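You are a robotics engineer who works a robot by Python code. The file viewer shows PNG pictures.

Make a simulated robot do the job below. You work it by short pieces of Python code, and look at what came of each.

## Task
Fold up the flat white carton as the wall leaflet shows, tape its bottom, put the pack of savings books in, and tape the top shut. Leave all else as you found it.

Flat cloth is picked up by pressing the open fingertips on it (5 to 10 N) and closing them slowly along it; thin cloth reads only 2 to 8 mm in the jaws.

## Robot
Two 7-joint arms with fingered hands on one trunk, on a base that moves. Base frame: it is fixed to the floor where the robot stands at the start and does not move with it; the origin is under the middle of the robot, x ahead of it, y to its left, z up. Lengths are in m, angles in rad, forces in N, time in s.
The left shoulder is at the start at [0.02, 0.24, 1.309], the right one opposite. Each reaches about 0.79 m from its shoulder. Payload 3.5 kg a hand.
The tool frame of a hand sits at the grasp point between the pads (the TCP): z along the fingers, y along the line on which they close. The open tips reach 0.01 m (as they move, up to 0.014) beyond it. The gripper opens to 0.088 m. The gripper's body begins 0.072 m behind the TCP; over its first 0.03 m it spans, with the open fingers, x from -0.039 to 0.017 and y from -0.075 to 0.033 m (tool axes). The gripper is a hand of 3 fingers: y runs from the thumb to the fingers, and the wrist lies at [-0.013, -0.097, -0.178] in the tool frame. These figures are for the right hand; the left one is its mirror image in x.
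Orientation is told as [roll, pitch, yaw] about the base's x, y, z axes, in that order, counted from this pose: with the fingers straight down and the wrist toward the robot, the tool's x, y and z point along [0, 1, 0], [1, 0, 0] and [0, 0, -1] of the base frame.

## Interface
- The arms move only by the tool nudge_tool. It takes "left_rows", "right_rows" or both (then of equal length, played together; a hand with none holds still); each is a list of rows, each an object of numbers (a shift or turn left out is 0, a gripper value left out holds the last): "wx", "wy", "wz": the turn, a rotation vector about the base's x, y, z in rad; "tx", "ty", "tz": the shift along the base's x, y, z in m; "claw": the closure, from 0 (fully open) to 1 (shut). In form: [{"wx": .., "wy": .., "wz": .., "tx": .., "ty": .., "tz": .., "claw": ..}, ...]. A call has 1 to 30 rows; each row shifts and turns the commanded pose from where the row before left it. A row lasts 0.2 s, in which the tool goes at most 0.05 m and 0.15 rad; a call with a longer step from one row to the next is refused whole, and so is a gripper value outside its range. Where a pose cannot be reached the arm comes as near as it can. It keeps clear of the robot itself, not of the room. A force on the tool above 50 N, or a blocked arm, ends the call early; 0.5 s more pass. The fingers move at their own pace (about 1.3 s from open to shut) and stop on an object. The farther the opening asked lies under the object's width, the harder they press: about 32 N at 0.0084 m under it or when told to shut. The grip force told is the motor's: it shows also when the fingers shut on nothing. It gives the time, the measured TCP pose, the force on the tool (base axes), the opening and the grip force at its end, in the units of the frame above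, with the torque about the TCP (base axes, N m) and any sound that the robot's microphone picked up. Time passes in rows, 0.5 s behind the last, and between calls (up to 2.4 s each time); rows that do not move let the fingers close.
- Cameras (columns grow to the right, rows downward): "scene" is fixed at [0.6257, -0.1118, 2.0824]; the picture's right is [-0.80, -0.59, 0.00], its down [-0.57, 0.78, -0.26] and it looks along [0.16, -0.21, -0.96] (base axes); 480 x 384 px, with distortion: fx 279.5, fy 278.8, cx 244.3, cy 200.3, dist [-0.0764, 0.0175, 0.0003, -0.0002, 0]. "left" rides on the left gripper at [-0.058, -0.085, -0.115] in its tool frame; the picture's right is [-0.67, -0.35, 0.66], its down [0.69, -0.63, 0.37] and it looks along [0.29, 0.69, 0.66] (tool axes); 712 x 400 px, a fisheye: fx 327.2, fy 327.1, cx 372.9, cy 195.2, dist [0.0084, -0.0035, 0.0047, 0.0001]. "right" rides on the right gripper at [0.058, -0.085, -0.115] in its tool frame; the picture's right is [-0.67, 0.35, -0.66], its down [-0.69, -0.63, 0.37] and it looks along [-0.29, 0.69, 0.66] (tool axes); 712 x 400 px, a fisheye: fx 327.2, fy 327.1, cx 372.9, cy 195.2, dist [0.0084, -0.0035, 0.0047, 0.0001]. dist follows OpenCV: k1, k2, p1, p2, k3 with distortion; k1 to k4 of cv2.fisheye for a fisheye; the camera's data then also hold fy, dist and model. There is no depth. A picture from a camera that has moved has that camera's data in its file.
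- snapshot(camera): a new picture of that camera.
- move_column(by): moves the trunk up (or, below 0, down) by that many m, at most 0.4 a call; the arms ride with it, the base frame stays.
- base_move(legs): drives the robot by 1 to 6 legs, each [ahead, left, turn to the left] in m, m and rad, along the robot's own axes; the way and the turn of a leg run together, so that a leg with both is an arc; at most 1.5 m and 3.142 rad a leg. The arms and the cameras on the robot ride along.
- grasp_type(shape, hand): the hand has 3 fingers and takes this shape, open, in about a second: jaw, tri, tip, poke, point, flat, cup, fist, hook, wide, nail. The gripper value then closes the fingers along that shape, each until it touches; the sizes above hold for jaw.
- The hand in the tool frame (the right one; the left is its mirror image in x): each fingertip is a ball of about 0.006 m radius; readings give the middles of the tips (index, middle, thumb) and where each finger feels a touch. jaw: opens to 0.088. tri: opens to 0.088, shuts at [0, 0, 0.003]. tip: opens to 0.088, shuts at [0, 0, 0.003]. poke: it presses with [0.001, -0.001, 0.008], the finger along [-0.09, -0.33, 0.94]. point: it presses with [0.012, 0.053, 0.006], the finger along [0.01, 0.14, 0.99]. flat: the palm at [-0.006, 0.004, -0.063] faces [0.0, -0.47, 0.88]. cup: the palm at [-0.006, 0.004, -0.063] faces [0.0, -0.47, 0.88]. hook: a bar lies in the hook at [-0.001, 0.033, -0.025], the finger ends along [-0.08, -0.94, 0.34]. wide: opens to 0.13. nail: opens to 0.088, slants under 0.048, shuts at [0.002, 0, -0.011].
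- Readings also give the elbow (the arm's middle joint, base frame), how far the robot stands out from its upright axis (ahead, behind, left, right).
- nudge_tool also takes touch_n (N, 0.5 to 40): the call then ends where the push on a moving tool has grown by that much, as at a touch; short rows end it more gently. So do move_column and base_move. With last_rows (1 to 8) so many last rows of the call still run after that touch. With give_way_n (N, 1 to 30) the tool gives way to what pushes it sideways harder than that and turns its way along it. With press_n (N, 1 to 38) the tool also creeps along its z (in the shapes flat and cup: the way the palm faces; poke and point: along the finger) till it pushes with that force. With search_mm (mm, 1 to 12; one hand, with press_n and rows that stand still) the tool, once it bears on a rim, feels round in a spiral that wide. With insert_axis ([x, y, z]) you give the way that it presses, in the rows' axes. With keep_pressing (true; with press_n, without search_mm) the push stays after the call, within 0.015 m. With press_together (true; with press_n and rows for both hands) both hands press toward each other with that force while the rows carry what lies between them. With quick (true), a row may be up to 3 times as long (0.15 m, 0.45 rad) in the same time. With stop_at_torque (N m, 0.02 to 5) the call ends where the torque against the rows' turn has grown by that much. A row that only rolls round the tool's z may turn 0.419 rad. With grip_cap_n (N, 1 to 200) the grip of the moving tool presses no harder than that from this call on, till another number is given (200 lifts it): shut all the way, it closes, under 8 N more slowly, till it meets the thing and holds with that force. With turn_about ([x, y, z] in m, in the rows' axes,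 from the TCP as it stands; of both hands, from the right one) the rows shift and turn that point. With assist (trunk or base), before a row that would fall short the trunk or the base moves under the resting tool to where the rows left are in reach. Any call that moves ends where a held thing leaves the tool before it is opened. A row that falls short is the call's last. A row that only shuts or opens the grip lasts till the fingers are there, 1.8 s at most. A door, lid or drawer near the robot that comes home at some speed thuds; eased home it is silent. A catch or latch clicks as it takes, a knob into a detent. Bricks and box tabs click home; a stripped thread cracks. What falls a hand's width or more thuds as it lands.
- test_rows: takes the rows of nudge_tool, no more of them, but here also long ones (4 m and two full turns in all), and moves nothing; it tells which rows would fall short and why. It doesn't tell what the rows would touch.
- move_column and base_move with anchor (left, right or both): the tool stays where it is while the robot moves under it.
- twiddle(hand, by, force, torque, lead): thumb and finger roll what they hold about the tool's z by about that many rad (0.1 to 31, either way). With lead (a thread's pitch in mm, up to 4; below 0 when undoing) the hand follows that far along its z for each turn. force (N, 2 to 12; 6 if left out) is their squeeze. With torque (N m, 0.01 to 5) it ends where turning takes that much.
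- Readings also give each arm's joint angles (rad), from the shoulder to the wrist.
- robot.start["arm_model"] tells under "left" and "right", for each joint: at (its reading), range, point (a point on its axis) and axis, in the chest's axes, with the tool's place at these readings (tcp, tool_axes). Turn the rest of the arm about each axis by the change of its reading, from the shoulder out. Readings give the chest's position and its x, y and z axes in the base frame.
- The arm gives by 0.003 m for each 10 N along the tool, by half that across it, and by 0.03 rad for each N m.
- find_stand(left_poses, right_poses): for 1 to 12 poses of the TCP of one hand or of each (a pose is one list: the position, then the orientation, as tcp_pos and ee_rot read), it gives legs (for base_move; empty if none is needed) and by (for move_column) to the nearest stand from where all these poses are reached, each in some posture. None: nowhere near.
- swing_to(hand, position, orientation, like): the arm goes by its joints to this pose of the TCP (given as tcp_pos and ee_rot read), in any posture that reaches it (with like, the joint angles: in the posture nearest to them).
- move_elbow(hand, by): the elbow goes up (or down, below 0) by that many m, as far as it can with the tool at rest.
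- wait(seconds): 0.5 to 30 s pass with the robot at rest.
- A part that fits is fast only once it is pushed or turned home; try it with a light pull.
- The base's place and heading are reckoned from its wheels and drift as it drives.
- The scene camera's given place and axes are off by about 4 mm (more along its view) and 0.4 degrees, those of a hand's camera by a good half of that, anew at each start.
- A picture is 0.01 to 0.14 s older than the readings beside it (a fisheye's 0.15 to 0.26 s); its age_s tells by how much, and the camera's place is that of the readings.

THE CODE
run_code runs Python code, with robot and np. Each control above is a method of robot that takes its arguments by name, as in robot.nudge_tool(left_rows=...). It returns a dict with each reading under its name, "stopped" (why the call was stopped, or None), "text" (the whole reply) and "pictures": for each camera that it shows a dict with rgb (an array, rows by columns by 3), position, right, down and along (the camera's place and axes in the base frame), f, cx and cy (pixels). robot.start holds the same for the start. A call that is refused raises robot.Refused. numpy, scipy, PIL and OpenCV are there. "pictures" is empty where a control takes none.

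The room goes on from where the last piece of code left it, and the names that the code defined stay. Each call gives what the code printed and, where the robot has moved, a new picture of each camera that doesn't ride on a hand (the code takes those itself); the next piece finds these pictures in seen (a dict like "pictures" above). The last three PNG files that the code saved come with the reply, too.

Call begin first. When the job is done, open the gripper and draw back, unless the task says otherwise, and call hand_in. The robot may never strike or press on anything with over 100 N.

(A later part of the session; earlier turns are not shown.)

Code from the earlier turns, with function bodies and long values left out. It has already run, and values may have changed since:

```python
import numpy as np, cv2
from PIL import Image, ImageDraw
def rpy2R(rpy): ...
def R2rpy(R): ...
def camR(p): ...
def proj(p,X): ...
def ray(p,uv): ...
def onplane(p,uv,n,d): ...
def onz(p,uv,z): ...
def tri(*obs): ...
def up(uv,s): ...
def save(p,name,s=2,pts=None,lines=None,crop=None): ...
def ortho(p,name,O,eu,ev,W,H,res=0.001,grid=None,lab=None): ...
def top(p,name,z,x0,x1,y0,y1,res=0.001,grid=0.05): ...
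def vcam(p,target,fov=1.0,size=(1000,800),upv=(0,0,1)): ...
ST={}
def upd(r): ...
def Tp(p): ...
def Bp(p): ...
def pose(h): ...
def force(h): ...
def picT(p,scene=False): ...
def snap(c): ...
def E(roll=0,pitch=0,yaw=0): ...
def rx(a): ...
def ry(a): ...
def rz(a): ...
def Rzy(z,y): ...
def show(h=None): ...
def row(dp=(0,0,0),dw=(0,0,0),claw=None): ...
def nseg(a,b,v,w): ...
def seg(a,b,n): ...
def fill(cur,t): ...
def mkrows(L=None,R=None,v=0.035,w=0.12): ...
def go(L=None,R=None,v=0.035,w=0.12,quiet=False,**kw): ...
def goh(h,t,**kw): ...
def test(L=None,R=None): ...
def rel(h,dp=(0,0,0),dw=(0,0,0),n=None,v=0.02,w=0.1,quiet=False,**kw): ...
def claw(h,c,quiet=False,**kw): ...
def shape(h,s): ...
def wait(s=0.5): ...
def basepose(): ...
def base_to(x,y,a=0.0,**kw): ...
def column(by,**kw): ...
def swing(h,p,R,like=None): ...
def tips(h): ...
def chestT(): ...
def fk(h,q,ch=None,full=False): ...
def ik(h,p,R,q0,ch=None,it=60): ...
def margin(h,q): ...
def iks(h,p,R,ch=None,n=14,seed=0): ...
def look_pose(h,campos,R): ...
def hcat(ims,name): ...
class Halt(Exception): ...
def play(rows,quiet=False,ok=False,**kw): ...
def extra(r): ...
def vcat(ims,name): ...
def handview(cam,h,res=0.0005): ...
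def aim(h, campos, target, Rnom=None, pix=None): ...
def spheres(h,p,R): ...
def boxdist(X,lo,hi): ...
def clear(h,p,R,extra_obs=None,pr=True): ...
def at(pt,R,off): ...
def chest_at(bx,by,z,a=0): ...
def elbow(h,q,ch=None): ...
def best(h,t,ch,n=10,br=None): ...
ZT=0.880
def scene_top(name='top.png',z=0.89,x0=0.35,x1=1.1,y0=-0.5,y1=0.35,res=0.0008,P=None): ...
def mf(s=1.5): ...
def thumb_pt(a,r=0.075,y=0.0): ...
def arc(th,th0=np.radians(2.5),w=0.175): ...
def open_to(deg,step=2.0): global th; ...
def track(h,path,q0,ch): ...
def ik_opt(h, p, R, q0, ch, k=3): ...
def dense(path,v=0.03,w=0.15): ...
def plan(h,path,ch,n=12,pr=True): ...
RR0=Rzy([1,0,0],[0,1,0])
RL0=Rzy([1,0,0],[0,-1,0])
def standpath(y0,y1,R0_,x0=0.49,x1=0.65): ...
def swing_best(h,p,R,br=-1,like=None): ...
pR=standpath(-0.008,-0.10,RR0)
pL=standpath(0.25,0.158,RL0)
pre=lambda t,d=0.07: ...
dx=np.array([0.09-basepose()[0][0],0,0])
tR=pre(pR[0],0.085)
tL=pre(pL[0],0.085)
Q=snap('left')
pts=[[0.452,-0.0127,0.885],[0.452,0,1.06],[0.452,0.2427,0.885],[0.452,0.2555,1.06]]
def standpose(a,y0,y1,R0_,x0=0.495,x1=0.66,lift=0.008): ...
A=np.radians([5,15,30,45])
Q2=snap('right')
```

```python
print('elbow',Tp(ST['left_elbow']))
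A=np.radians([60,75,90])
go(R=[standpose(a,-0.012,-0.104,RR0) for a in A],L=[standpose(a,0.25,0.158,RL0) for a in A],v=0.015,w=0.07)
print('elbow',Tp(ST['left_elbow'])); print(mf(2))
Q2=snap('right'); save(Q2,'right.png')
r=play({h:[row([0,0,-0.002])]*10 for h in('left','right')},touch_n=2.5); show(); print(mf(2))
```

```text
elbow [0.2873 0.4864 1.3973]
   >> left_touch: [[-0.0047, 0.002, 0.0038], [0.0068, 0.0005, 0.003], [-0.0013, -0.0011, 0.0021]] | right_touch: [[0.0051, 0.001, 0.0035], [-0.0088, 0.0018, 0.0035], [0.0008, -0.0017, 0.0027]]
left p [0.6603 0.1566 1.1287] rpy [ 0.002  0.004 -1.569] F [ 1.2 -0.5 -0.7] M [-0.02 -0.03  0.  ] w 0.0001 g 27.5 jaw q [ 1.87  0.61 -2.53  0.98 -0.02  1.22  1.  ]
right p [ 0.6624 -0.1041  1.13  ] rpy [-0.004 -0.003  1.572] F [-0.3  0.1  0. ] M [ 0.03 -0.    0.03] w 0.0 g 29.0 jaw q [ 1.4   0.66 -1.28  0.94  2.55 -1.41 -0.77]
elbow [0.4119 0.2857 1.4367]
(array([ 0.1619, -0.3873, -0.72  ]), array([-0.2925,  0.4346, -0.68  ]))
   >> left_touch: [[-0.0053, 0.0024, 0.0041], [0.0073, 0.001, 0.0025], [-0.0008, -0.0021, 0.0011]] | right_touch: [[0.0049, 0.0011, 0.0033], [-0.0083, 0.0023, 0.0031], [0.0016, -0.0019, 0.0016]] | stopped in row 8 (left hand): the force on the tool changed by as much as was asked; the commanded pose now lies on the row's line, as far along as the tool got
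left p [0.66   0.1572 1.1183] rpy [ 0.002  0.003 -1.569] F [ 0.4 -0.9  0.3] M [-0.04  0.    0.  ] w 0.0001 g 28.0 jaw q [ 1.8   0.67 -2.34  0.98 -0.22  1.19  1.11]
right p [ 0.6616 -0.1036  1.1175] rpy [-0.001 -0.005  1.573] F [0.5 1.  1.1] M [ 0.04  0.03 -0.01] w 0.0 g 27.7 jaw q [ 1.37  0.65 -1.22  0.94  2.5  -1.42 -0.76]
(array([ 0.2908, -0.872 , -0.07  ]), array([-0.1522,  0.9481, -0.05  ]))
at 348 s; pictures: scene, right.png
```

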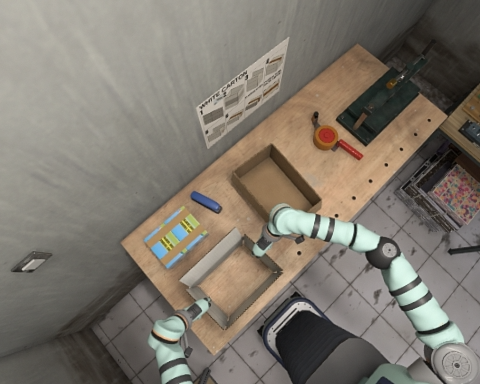

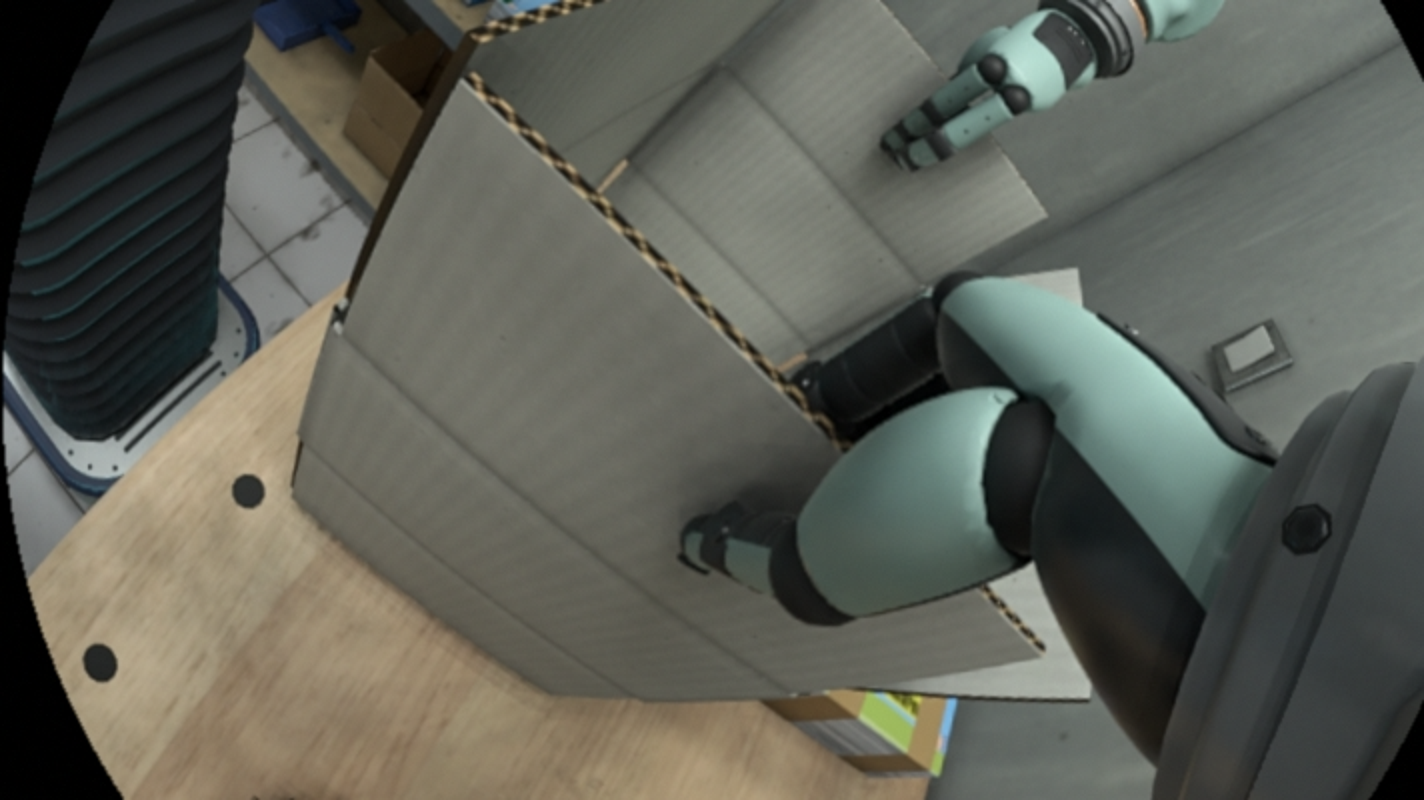

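```python
play({'left':[row(claw=0.6)],'right':[row(claw=0.6)]},quiet=True)
go(R=([0.64,-0.10,1.215],None),L=([0.64,0.155,1.215],None),v=0.02)
Q=snap('left'); Q2=snap('right'); S=snap('scene')
a=top(Q,None,1.071,0.52,0.84,-0.16,0.22,res=0.0005,grid=0.02); b=top(Q2,None,1.071,0.52,0.84,-0.16,0.22,res=0.0005,grid=0.02)
hcat([a,b],'v1.png'); top(S,'top.png',1.071,0.45,0.9,-0.25,0.3,0.0005,0.05); save(Q2,'right.png')
```

```text
left p [0.6387 0.1569 1.2148] rpy [ 0.002  0.004 -1.569] F [ 0.1 -0.1 -0.4] M [ 0.   -0.01  0.04] w 0.0348 g 0.1 jaw q [ 1.96  0.84 -2.21  1.14 -0.45  1.25  1.3 ]
right p [ 0.6404 -0.0988  1.2156] rpy [-0.005 -0.004  1.572] F [ 0.3  0.7 -0.1] M [ 0.02 -0.03  0.02] w 0.0355 g 0.0 jaw q [ 1.5   0.76 -1.2   1.1   2.57 -1.52 -0.55]
at 353 s; pictures: scene, v1.png, top.png, right.png
```

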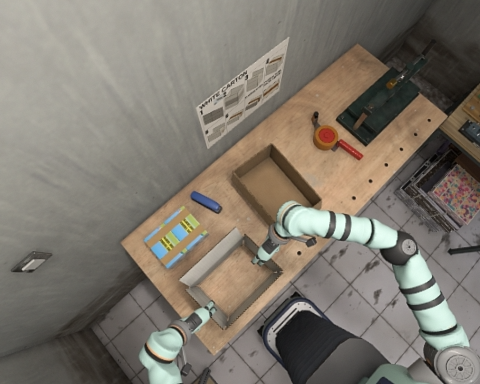

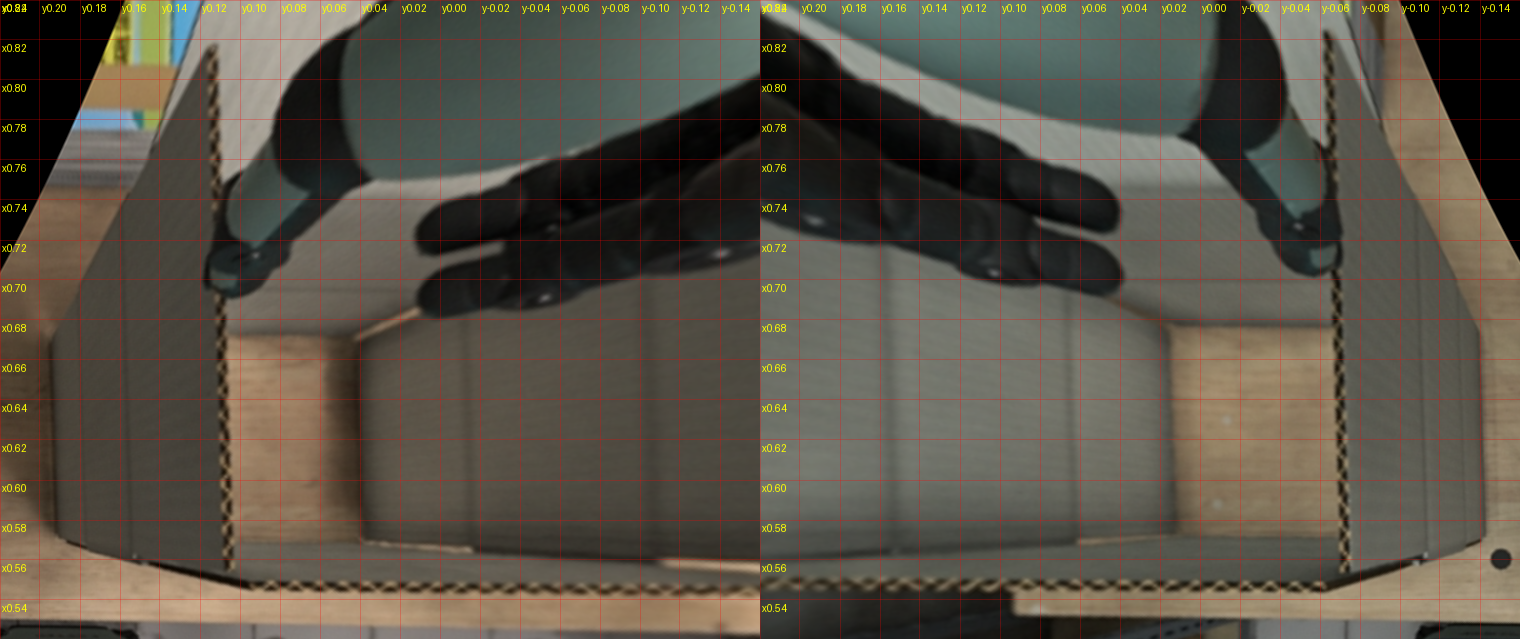

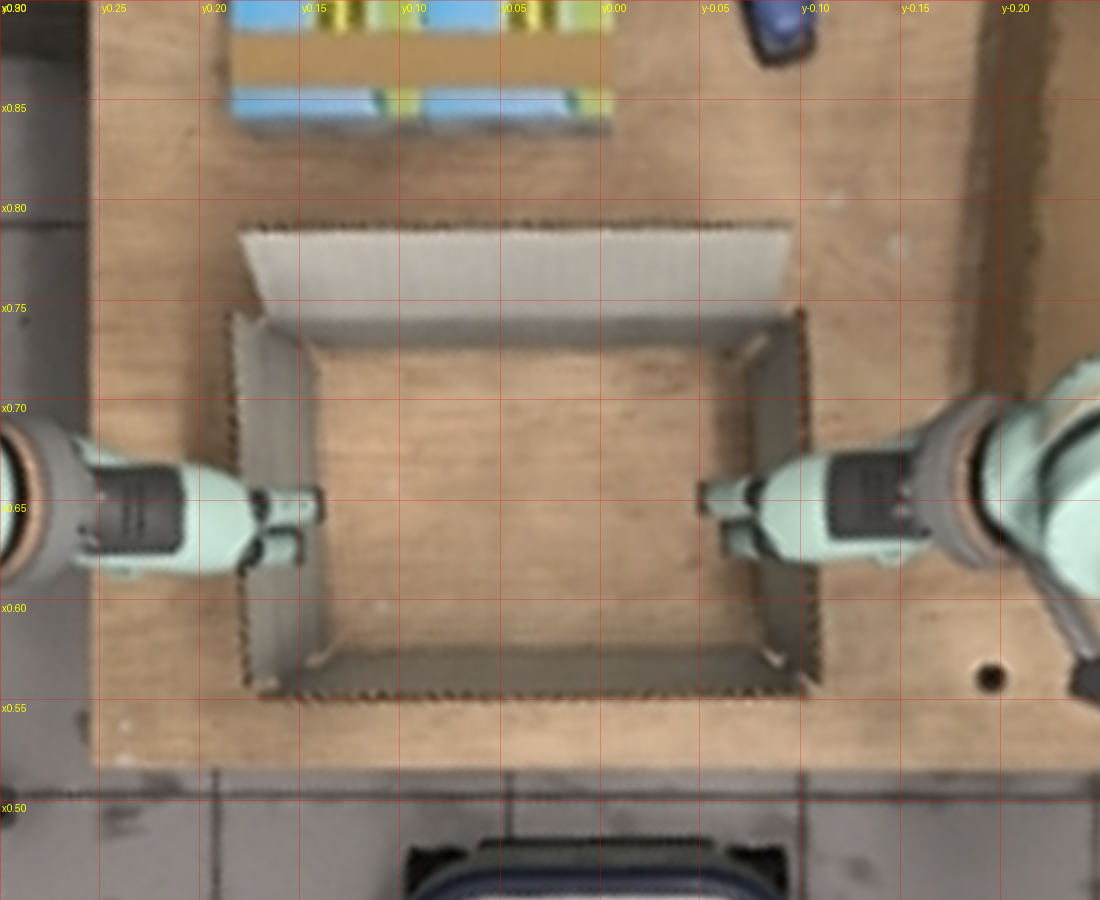

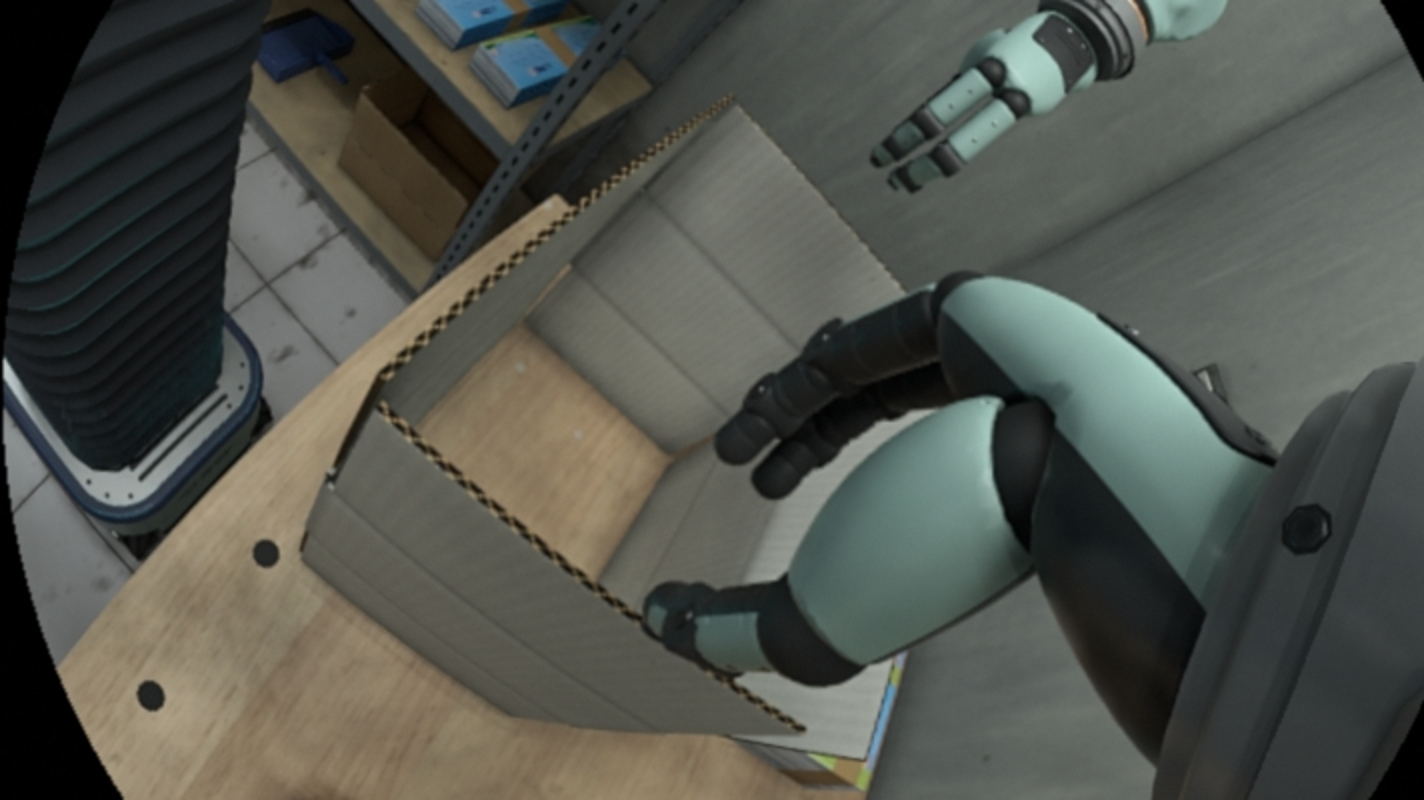

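```python
play({'left':[row(claw=1)],'right':[row(claw=1)]},grip_cap_n=8,quiet=True)
def foldpose(h,phi,tilt,yh,zh,x,r=0.068,off=0.013):
    s=1 if h=='right' else -1   # inward direction along y
    d=np.array([0,s*np.sin(phi),np.cos(phi)]); n=np.array([0,-s*np.cos(phi),np.sin(phi)])
    R=rx(s*tilt)@E(0,0,s*np.pi/2)
    return (np.array([x,yh,zh])+r*d+off*n,R)
def foldpath(h,degs,yh,zh,x,r=0.068,t0=50,t1=0,off=0.013):
    return [foldpose(h,np.radians(d),np.radians(np.interp(d,[0,100],[t0,t1])),yh,zh,x,r,off) for d in degs]
D=[-12,0,15,30,45,60,75,90,105,118]
fR=foldpath('right',D,-0.108,1.071,0.652); fL=foldpath('left',D,0.158,1.071,0.652)
print(fR[0][0],fR[0][1][:,2],fR[-1][0])
upR=(fR[0][0]+[0,-0.02,0.07],fR[0][1]); upL=(fL[0][0]+[0,0.02,0.07],fL[0][1])
plan('right',[upR]+fR,None); plan('left',[upL]+fL,None)
test(R=[upR]+fR,L=[upL]+fL)
```

```text
[ 0.652  -0.1349  1.1348] [ 0.      0.766  -0.6428] [ 0.652  -0.0419  1.0506]
right 0.62 [ 1.18  0.8  -1.1   0.81 -0.66  1.63  0.97] -> [ 1.35  0.46 -1.35  0.83 -1.35  1.23  1.62] elb [ 0.38 -0.38  1.28] [ 0.42 -0.28  1.29]
right 0.62 [ 1.32  0.84 -1.5   0.82 -0.31  1.63  0.82] -> [ 1.35  0.46 -1.35  0.83 -1.36  1.23  1.62] elb [ 0.39 -0.38  1.32] [ 0.42 -0.28  1.29]
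right 0.48 [ 0.99  0.32  0.35  0.8   2.38 -2.23 -0.53] -> [ 1.13  0.32 -0.7   0.82  1.95 -1.57 -0.65] elb [ 0.39 -0.29  1.2 ] [ 0.4  -0.26  1.23]
left 0.5 [ 1.29  0.88 -1.48  0.7  -0.41  1.81  0.75] -> [ 1.29  0.6  -1.31  0.92 -1.38  1.27  1.58] elb [0.39 0.39 1.31] [0.41 0.32 1.29]
left 0.5 [ 1.17  0.85 -1.09  0.7  -0.72  1.81  0.87] -> [ 1.28  0.6  -1.29  0.92 -1.41  1.28  1.58] elb [0.38 0.39 1.29] [0.41 0.32 1.28]
left 0.39 [ 1.01  0.41  0.41  0.69  2.48 -2.39 -0.48] -> [ 1.05  0.42 -0.6   0.91  1.95 -1.67 -0.64] elb [0.39 0.32 1.22] [0.4  0.29 1.22]
TEST 13 every row is in reach
left fingertips at the last pose, as now bent (base frame): [[0.652, -0.03, 1.048], [0.666, -0.03, 1.048], [0.658, -0.025, 1.049]]
right fingertips at the last pose, as now bent (base frame): [[0.63, -0.156, 1.047], [0.643, -0.159, 1.047], [0.635, -0.162, 1.048]]
at 355 s; pictures: scene
```

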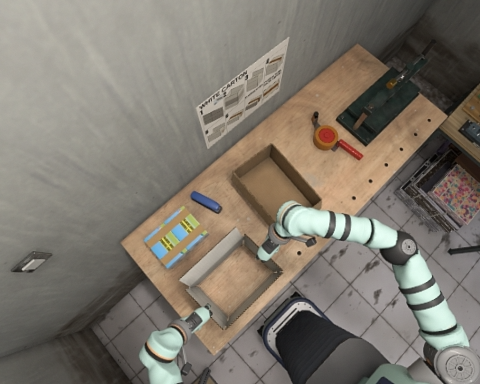

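```python
go(R=[upR,fR[0]],L=[upL,fL[0]],v=0.025)
for i in range(1,6):
    go(R=fR[i],L=fL[i],v=0.006,w=0.05,quiet=True); print(D[i],mf(0.6))
Q2=snap('right'); save(Q2,'right.png')
```

```text
left p [0.6525 0.1849 1.1346] rpy [ 0.003 -0.878 -1.573] F [-0.7 -0.3 -0.6] M [ 0.01  0.02 -0.04] w 0.0001 g 8.1 jaw q [ 1.27  0.73 -1.77  0.56 -0.18  1.88  0.54]
right p [ 0.6526 -0.1362  1.1355] rpy [ 0.006 -0.873  1.566] F [-0.4  0.3  0.3] M [-0.01 -0.02 -0.01] w 0.0001 g 7.9 jaw q [ 0.94  0.39 -0.04  0.66  2.56 -1.98 -0.89]
0 (array([0.1296, 0.5725, 0.1   ]), array([ 0.178 , -0.0286,  0.15  ]))
15 (array([0.0605, 2.4606, 0.36  ]), array([-0.3198, -2.5993, -0.52  ]))
30 (array([0.0003, 3.7405, 0.68  ]), array([-0.1694, -3.6493,  2.75  ]))
45 (array([-0.1965,  4.1519,  1.24  ]), array([-0.2455, -3.3989,  1.68  ]))
60 (array([0.1707, 1.017 , 2.81  ]), array([ 0.0521, -1.2915,  3.79  ]))
at 367 s; pictures: scene, right.png
```

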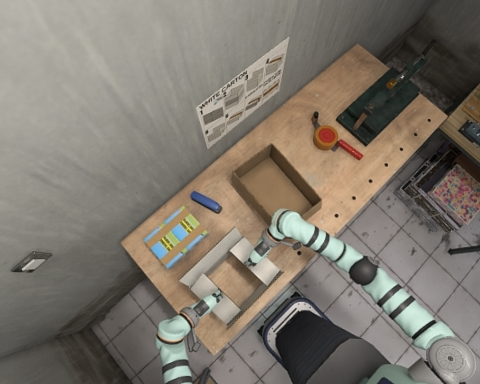

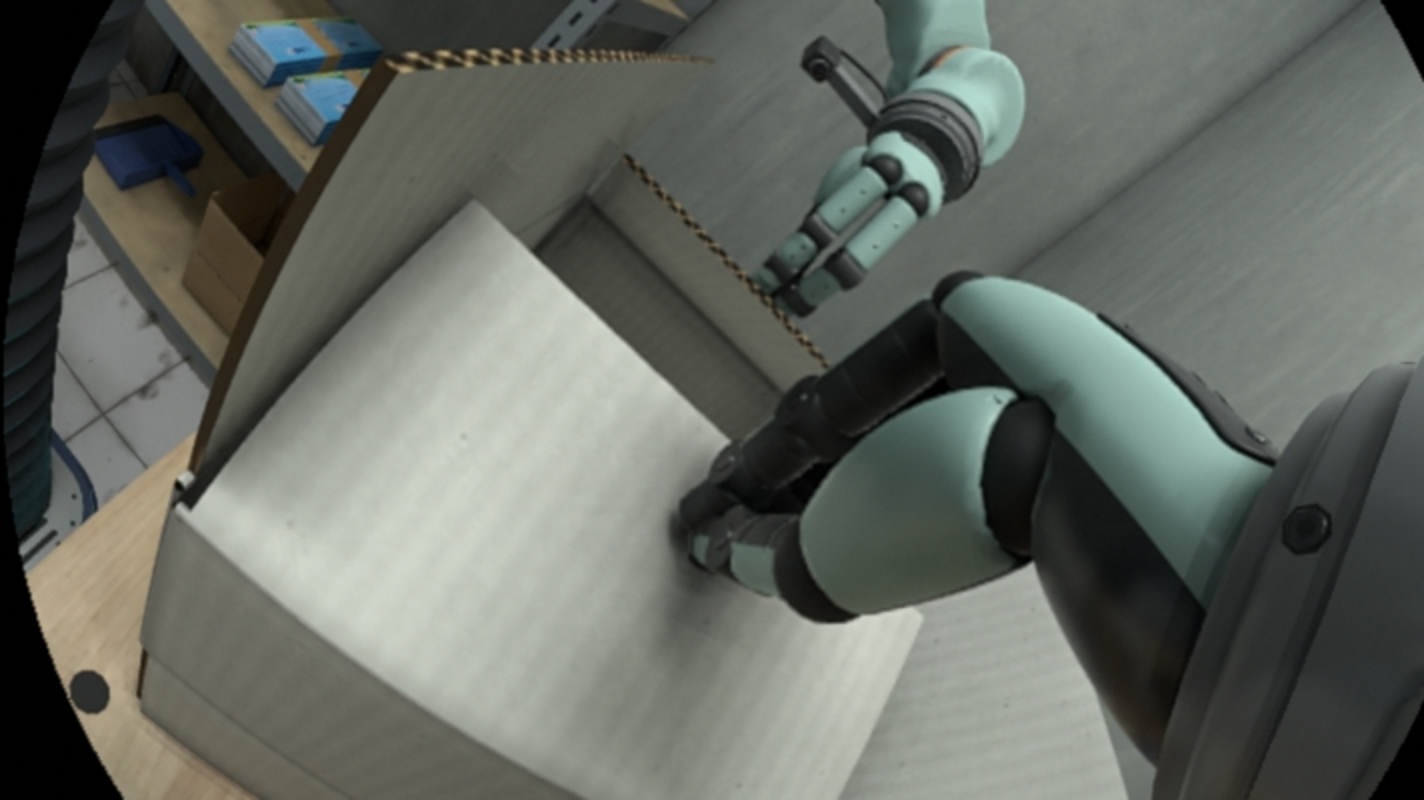

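```python
for i in range(6,10):
    go(R=fR[i],L=fL[i],v=0.006,w=0.05,quiet=True); print(D[i],mf(0.6))
print(mf(3))
for k in range(5):
    play({h:[row([0,0,0.005])]*2 for h in('left','right')},quiet=True); print(pose('right')[0],mf(0.6))
play({h:[row([0,0,0.02])]*3 for h in('left','right')},quiet=True)
Q2=snap('right'); save(Q2,'right.png'); Q=snap('left'); save(Q,'left.png')
```

```text
75 (array([-0.0296,  0.6654,  3.32  ]), array([-0.3475, -2.7263,  4.64  ]))
90 (array([-1.3042,  1.1348,  3.29  ]), array([ 1.1596, -2.6858,  8.71  ]))
105 (array([-0.1423,  0.6145,  2.96  ]), array([ 0.06  , -0.6091,  3.42  ]))
118 (array([ 0.2621, -0.3792,  3.6   ]), array([-0.5296,  0.4525,  3.34  ]))
(array([0.5662, 0.0725, 2.89  ]), array([-0.4034,  0.3738,  2.91  ]))
[ 0.6524 -0.0415  1.0568] (array([-0.0911, -0.6163,  1.31  ]), array([0.4452, 1.3515, 1.76  ]))
[ 0.6528 -0.0419  1.0667] (array([-0.3953, -0.2854,  1.45  ]), array([ 0.4785, -0.1162,  1.29  ]))
[ 0.6537 -0.0419  1.0779] (array([ 0.39  , -0.1323,  1.03  ]), array([0.2343, 0.0528, 0.93  ]))
[ 0.6536 -0.0412  1.0881] (array([-0.0778,  0.1485,  0.25  ]), array([ 0.0555,  0.0304, -0.18  ]))
[ 0.6533 -0.0418  1.0982] (array([ 0.1744, -0.0089, -0.24  ]), array([ 0.0081, -0.1002, -0.05  ]))
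at 385 s; pictures: scene, right.png, left.png
```

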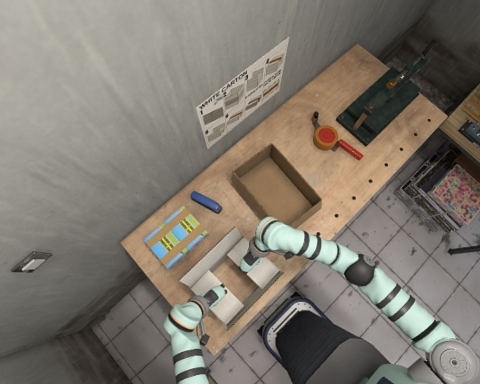

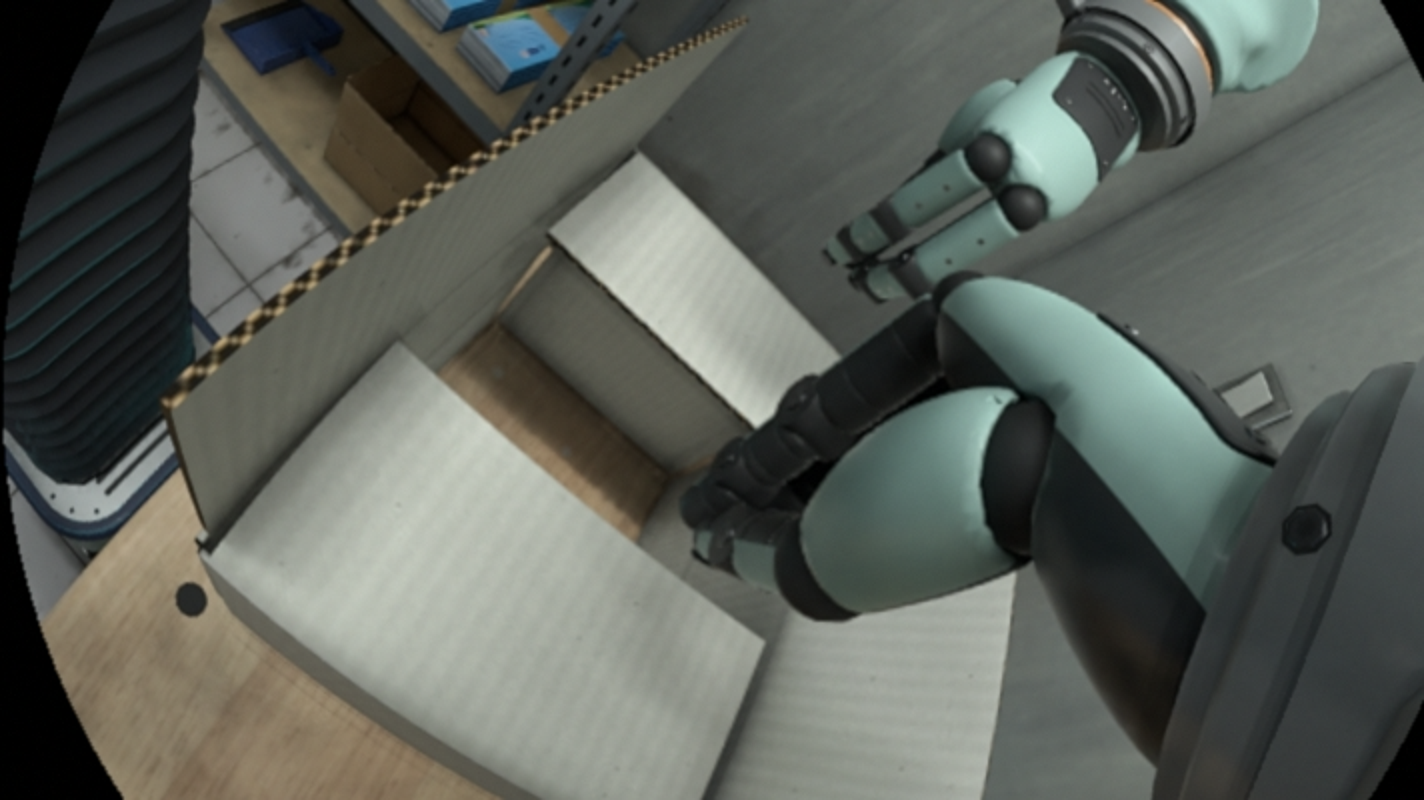

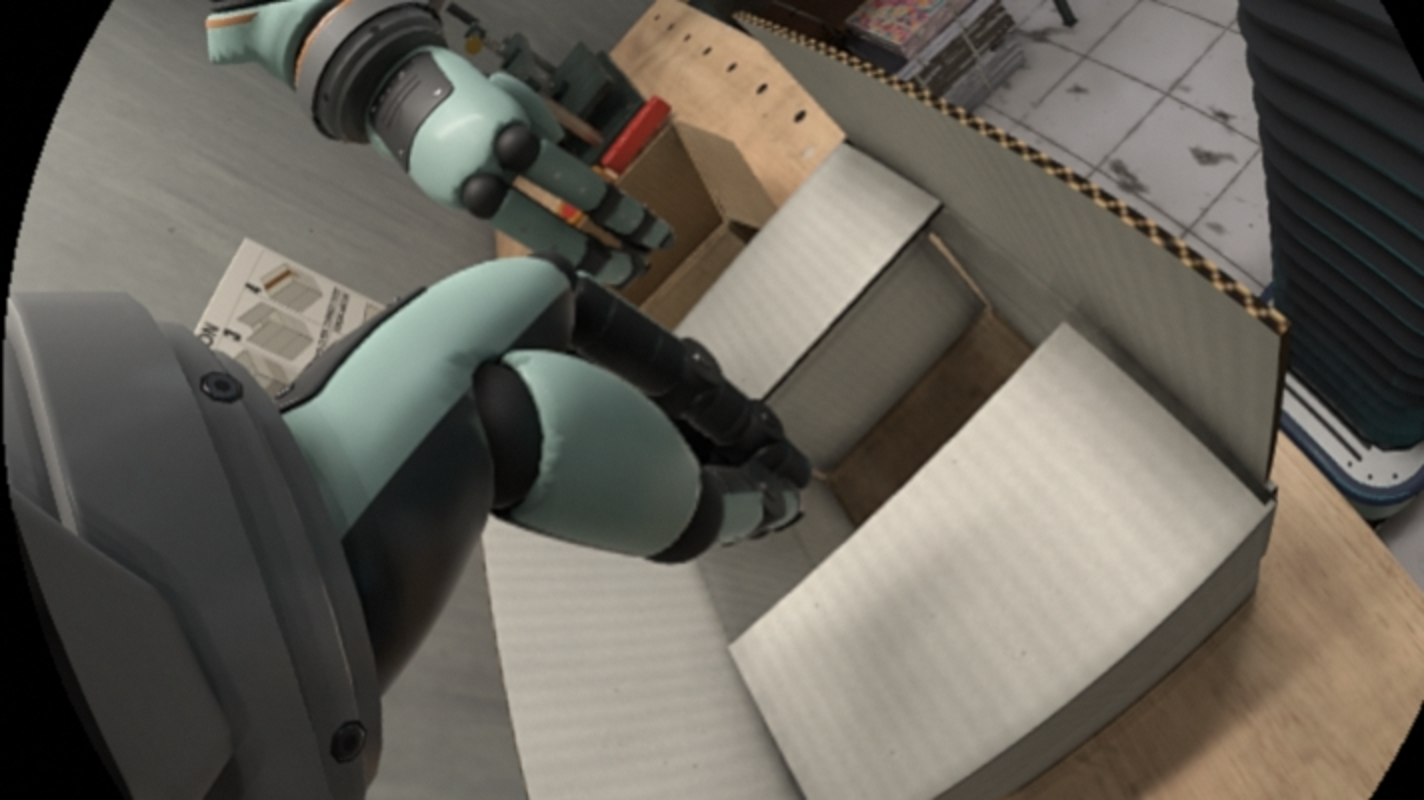

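```python
T=lambda a,b:tri((Q2,up(a,2)),(Q,up(b,2)))
print('R flap tip near',T((401,341),(941,205)))
print('L flap tip near',T((549,233),(1063,322)))
print('R crease near',T((205,558),(845,141)))
print('L crease near',T((638,150),(1274,502)))
print('near long top right',T((166,402),(736,16)))
print('near long top left',T((745,20),(1287,325)))
for nm,P_,uv,z in[('Rtip far',Q2,(764,643),1.081),('Ltip far',Q,(729,648),1.081)]: print(nm,onz(P_,up(uv,2),z))
```

```text
R flap tip near (array([ 0.5618, -0.0209,  1.0788]), array([0.0015, 0.0015]))
L flap tip near (array([0.5673, 0.0602, 1.0803]), array([0.0018, 0.0018]))
R crease near (array([ 0.5631, -0.1137,  1.0712]), array([0.0019, 0.0019]))
L crease near (array([0.5611, 0.1496, 1.0766]), array([0.0022, 0.0022]))
near long top right (array([ 0.5571, -0.1075,  1.1652]), array([0.0004, 0.0004]))
near long top left (array([0.5557, 0.1447, 1.1686]), array([0.0014, 0.0014]))
Rtip far [ 0.7362 -0.0163  1.081 ]
Ltip far [0.7347 0.0685 1.081 ]
at 385 s; pictures: none, as the robot has not moved
```

```python
D2=[85,100,118,130]
go(R=foldpath('right',D2,-0.111,1.072,0.65,t0=0),L=foldpath('left',D2,0.153,1.072,0.65,t0=0),v=0.008,quiet=True); print(mf(2))
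go(R=foldpath('right',[110,90],-0.111,1.072,0.65,t0=0)+[([0.64,-0.06,1.2],None)],L=foldpath('left',[110,90],0.153,1.072,0.65,t0=0)+[([0.64,0.10,1.2],None)],v=0.02)
Q2=snap('right'); save(Q2,'right.png'); Q=snap('left'); save(Q,'left.png')
S=scene_top(z=1.073,x0=0.45,x1=0.9,y0=-0.25,y1=0.3,res=0.0005)
```

```text
(array([ 0.535 , -0.8174,  2.85  ]), array([0.1027, 0.9436, 3.47  ]))
left p [0.6383 0.1004 1.2005] rpy [-0.002  0.005 -1.569] F [-0.1  0.6 -0.6] M [-0.01  0.03 -0.02] w 0.0001 g 7.8 jaw q [ 1.97  0.71 -2.22  1.14 -0.37  1.15  1.37]
right p [ 0.6394 -0.059   1.1991] rpy [ 0.    -0.001  1.566] F [ 0.6 -0.7  0.4] M [0.   0.   0.04] w 0.0001 g 8.0 jaw q [ 1.24  0.43 -0.5   1.07  2.09 -1.96 -0.22]
at 394 s; pictures: scene, right.png, left.png, top.png
```

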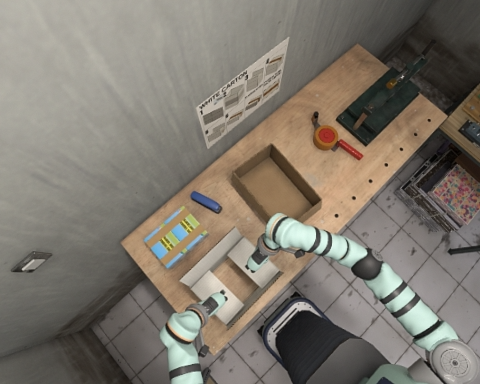

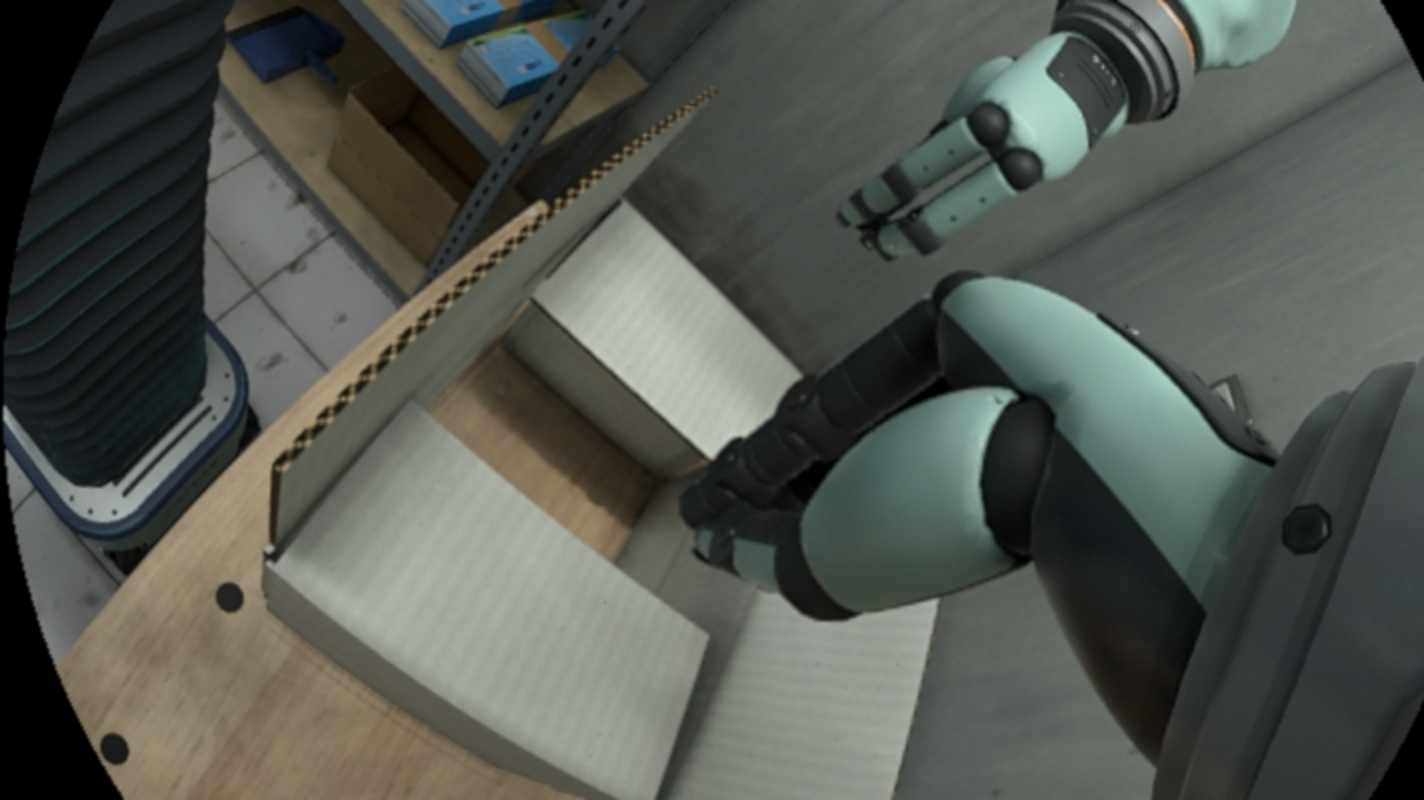

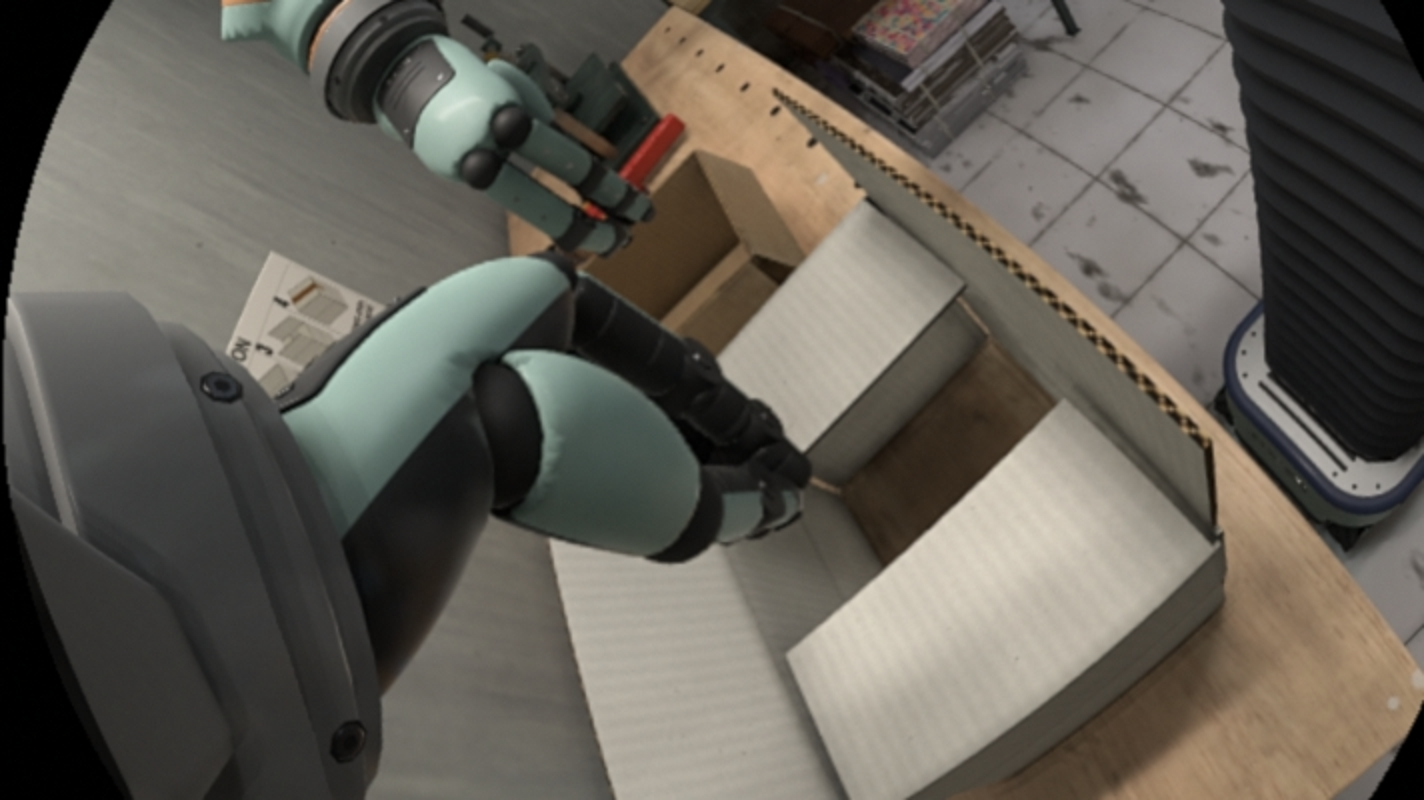

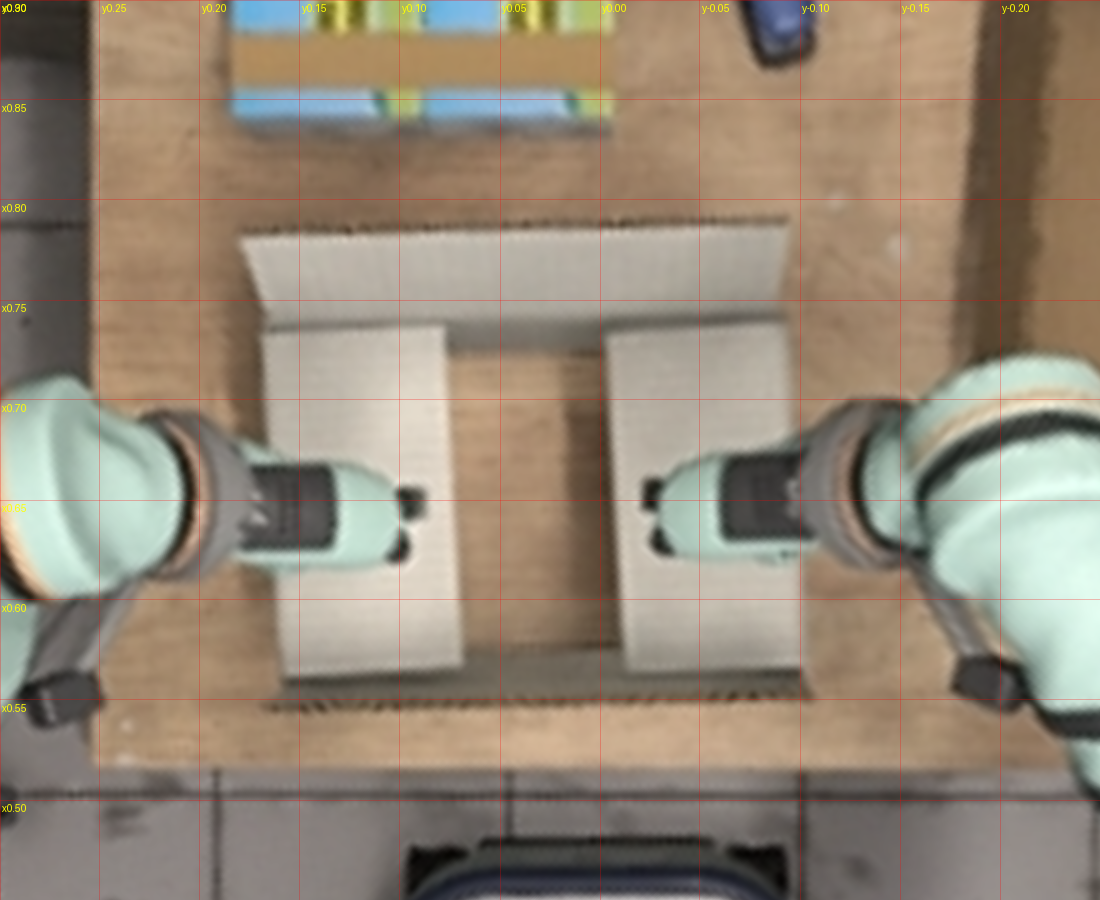

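```python
go(R=([0.58,-0.16,1.25],E(0,-0.3,1.2)),L=([0.58,0.2,1.25],E(0,-0.3,-1.2)),quiet=True)
base_to(-0.12,-0.1,0)
swing_best('right',[0.38,-0.22,1.12],E(0,-0.9,0))
pr,Rr=pose('right')
t=aim('left',pr+Rr@[0.24,-0.0,-0.05],pr+Rr@[0,0.0,-0.05],Rnom=E(-0.2,-1.09,-1.4),pix=(500,200)); print(t[0],R2rpy(t[1]))
swing_best('left',*t,br=None)
```

```text
base (array([-0.1243, -0.0994]), np.float64(-0.009000000000000036)) [0.515, 0.265, 0.524, 0.492]
like [ 0.14  0.11 -0.41  2.04 -0.42 -0.87  0.91]
right p [ 0.3799 -0.2191  1.1199] rpy [-0.004 -0.897  0.002] F [-0.2  0.2  0.2] M [ 0.02 -0.03  0.  ] w 0.0001 g 7.9 jaw q [ 0.57  0.68 -0.97  2.08 -0.21 -1.48  1.83]
[ 0.397  -0.1224  1.1617] [-0.1848 -1.0434 -1.4344]
like [ 1.11  0.59 -1.2   1.05 -0.25  1.14  0.98]
left p [ 0.398  -0.1213  1.1615] rpy [-0.192 -1.042 -1.43 ] F [ 0.2 -0.1 -0.6] M [-0.    0.01  0.  ] w 0.0001 g 8.0 jaw q [ 1.11  0.6  -1.21  1.07 -0.24  1.13  0.99]
at 402 s; pictures: scene
```

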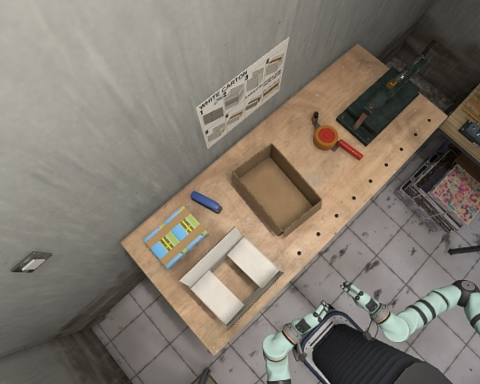

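```python
def handview(cam,h,res=0.0004,lab=''):
    P=snap(cam); p,R=pose(h); z0,y0=-0.12,0.10
    im=ortho(P,None,p+R@[0,y0,z0],R[:,2],-R[:,1],0.15,0.18,res)
    d=ImageDraw.Draw(im,'RGBA')
    for k in np.arange(-0.12,0.021,0.02):
        u=(k-z0)/res; d.line([u,0,u,im.height],fill=(255,0,0,140 if abs(k)<1e-6 else 60)); d.text((u,2),'%d'%round(k*100),fill=(255,255,0))
    for k in np.arange(-0.08,0.091,0.02):
        v=(y0-k)/res; d.line([0,v,im.width,v],fill=(255,0,0,140 if abs(k)<1e-6 else 60)); d.text((2,v),'%d'%round(k*100),fill=(255,255,0))
    d.text((100,im.height-20),lab,fill=(255,255,0))
    return im
ims=[]
for s in ['hook','fist','cup','tri','wide','flat']:
    shape('right',s); robot.wait(seconds=1); upd(robot.wait(seconds=0.5)); ims.append(handview('left','right',lab=s+' open')); print(s,ST['right_width'],ST['right_fingertips'])
    claw('right',1,quiet=True,grip_cap_n=15); upd(robot.wait(seconds=0.5)); ims.append(handview('left','right',lab=s+' shut')); print(s,'shut',ST['right_width'],ST['right_fingertips'])
hcat(ims[:4],'v1.png'); hcat(ims[4:8],'v2.png'); hcat(ims[8:],'v3.png')
```

```text
hook 0.0399 [[0.0071, 0.0282, -0.014], [-0.0085, 0.0311, -0.0087], [0.0413, 0.0409, -0.0349]]
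hook shut 0.0 [[0.0056, 0.0018, -0.0503], [-0.0078, 0.002, -0.0491], [0.0317, 0.0437, -0.0371]]
fist 0.0 [[0.0038, -0.0038, -0.0482], [-0.0085, -0.0067, -0.0495], [0.0171, 0.0145, -0.0167]]
fist shut 0.0 [[0.0038, -0.0038, -0.0482], [-0.0085, -0.0067, -0.0495], [0.0171, 0.0145, -0.0167]]
cup 0.058 [[0.0153, 0.0828, -0.0241], [-0.008, 0.0926, -0.0203], [0.0442, 0.0339, -0.0288]]
cup shut 0.0 [[0.0066, 0.0153, -0.0014], [-0.0083, 0.0237, 0.0063], [0.0442, 0.0339, -0.0288]]
tri 0.0802 [[0.0083, 0.0491, 0.0016], [-0.0075, 0.0492, 0.0037], [0.0001, -0.05, 0.0012]]
tri shut 0.0001 [[0.0049, 0.0008, 0.0029], [-0.01, -0.001, 0.002], [-0.0003, -0.0022, 0.0014]]
wide 0.1293 [[0.0052, 0.0694, -0.0117], [-0.0093, 0.0713, -0.0115], [-0.0002, -0.0715, -0.0121]]
wide shut 0.0219 [[0.0051, 0.0472, 0.0027], [-0.0084, 0.0033, 0.004], [0.0005, -0.0085, 0.0026]]
flat 0.0 [[0.0098, 0.0779, -0.0167], [-0.0096, 0.0853, -0.0133], [0.0334, 0.0471, -0.0383]]
flat shut 0.0 [[0.0088, 0.079, -0.0171], [-0.0096, 0.0853, -0.0133], [0.0334, 0.0471, -0.0383]]
at 437 s; pictures: scene, v1.png, v2.png, v3.png
```

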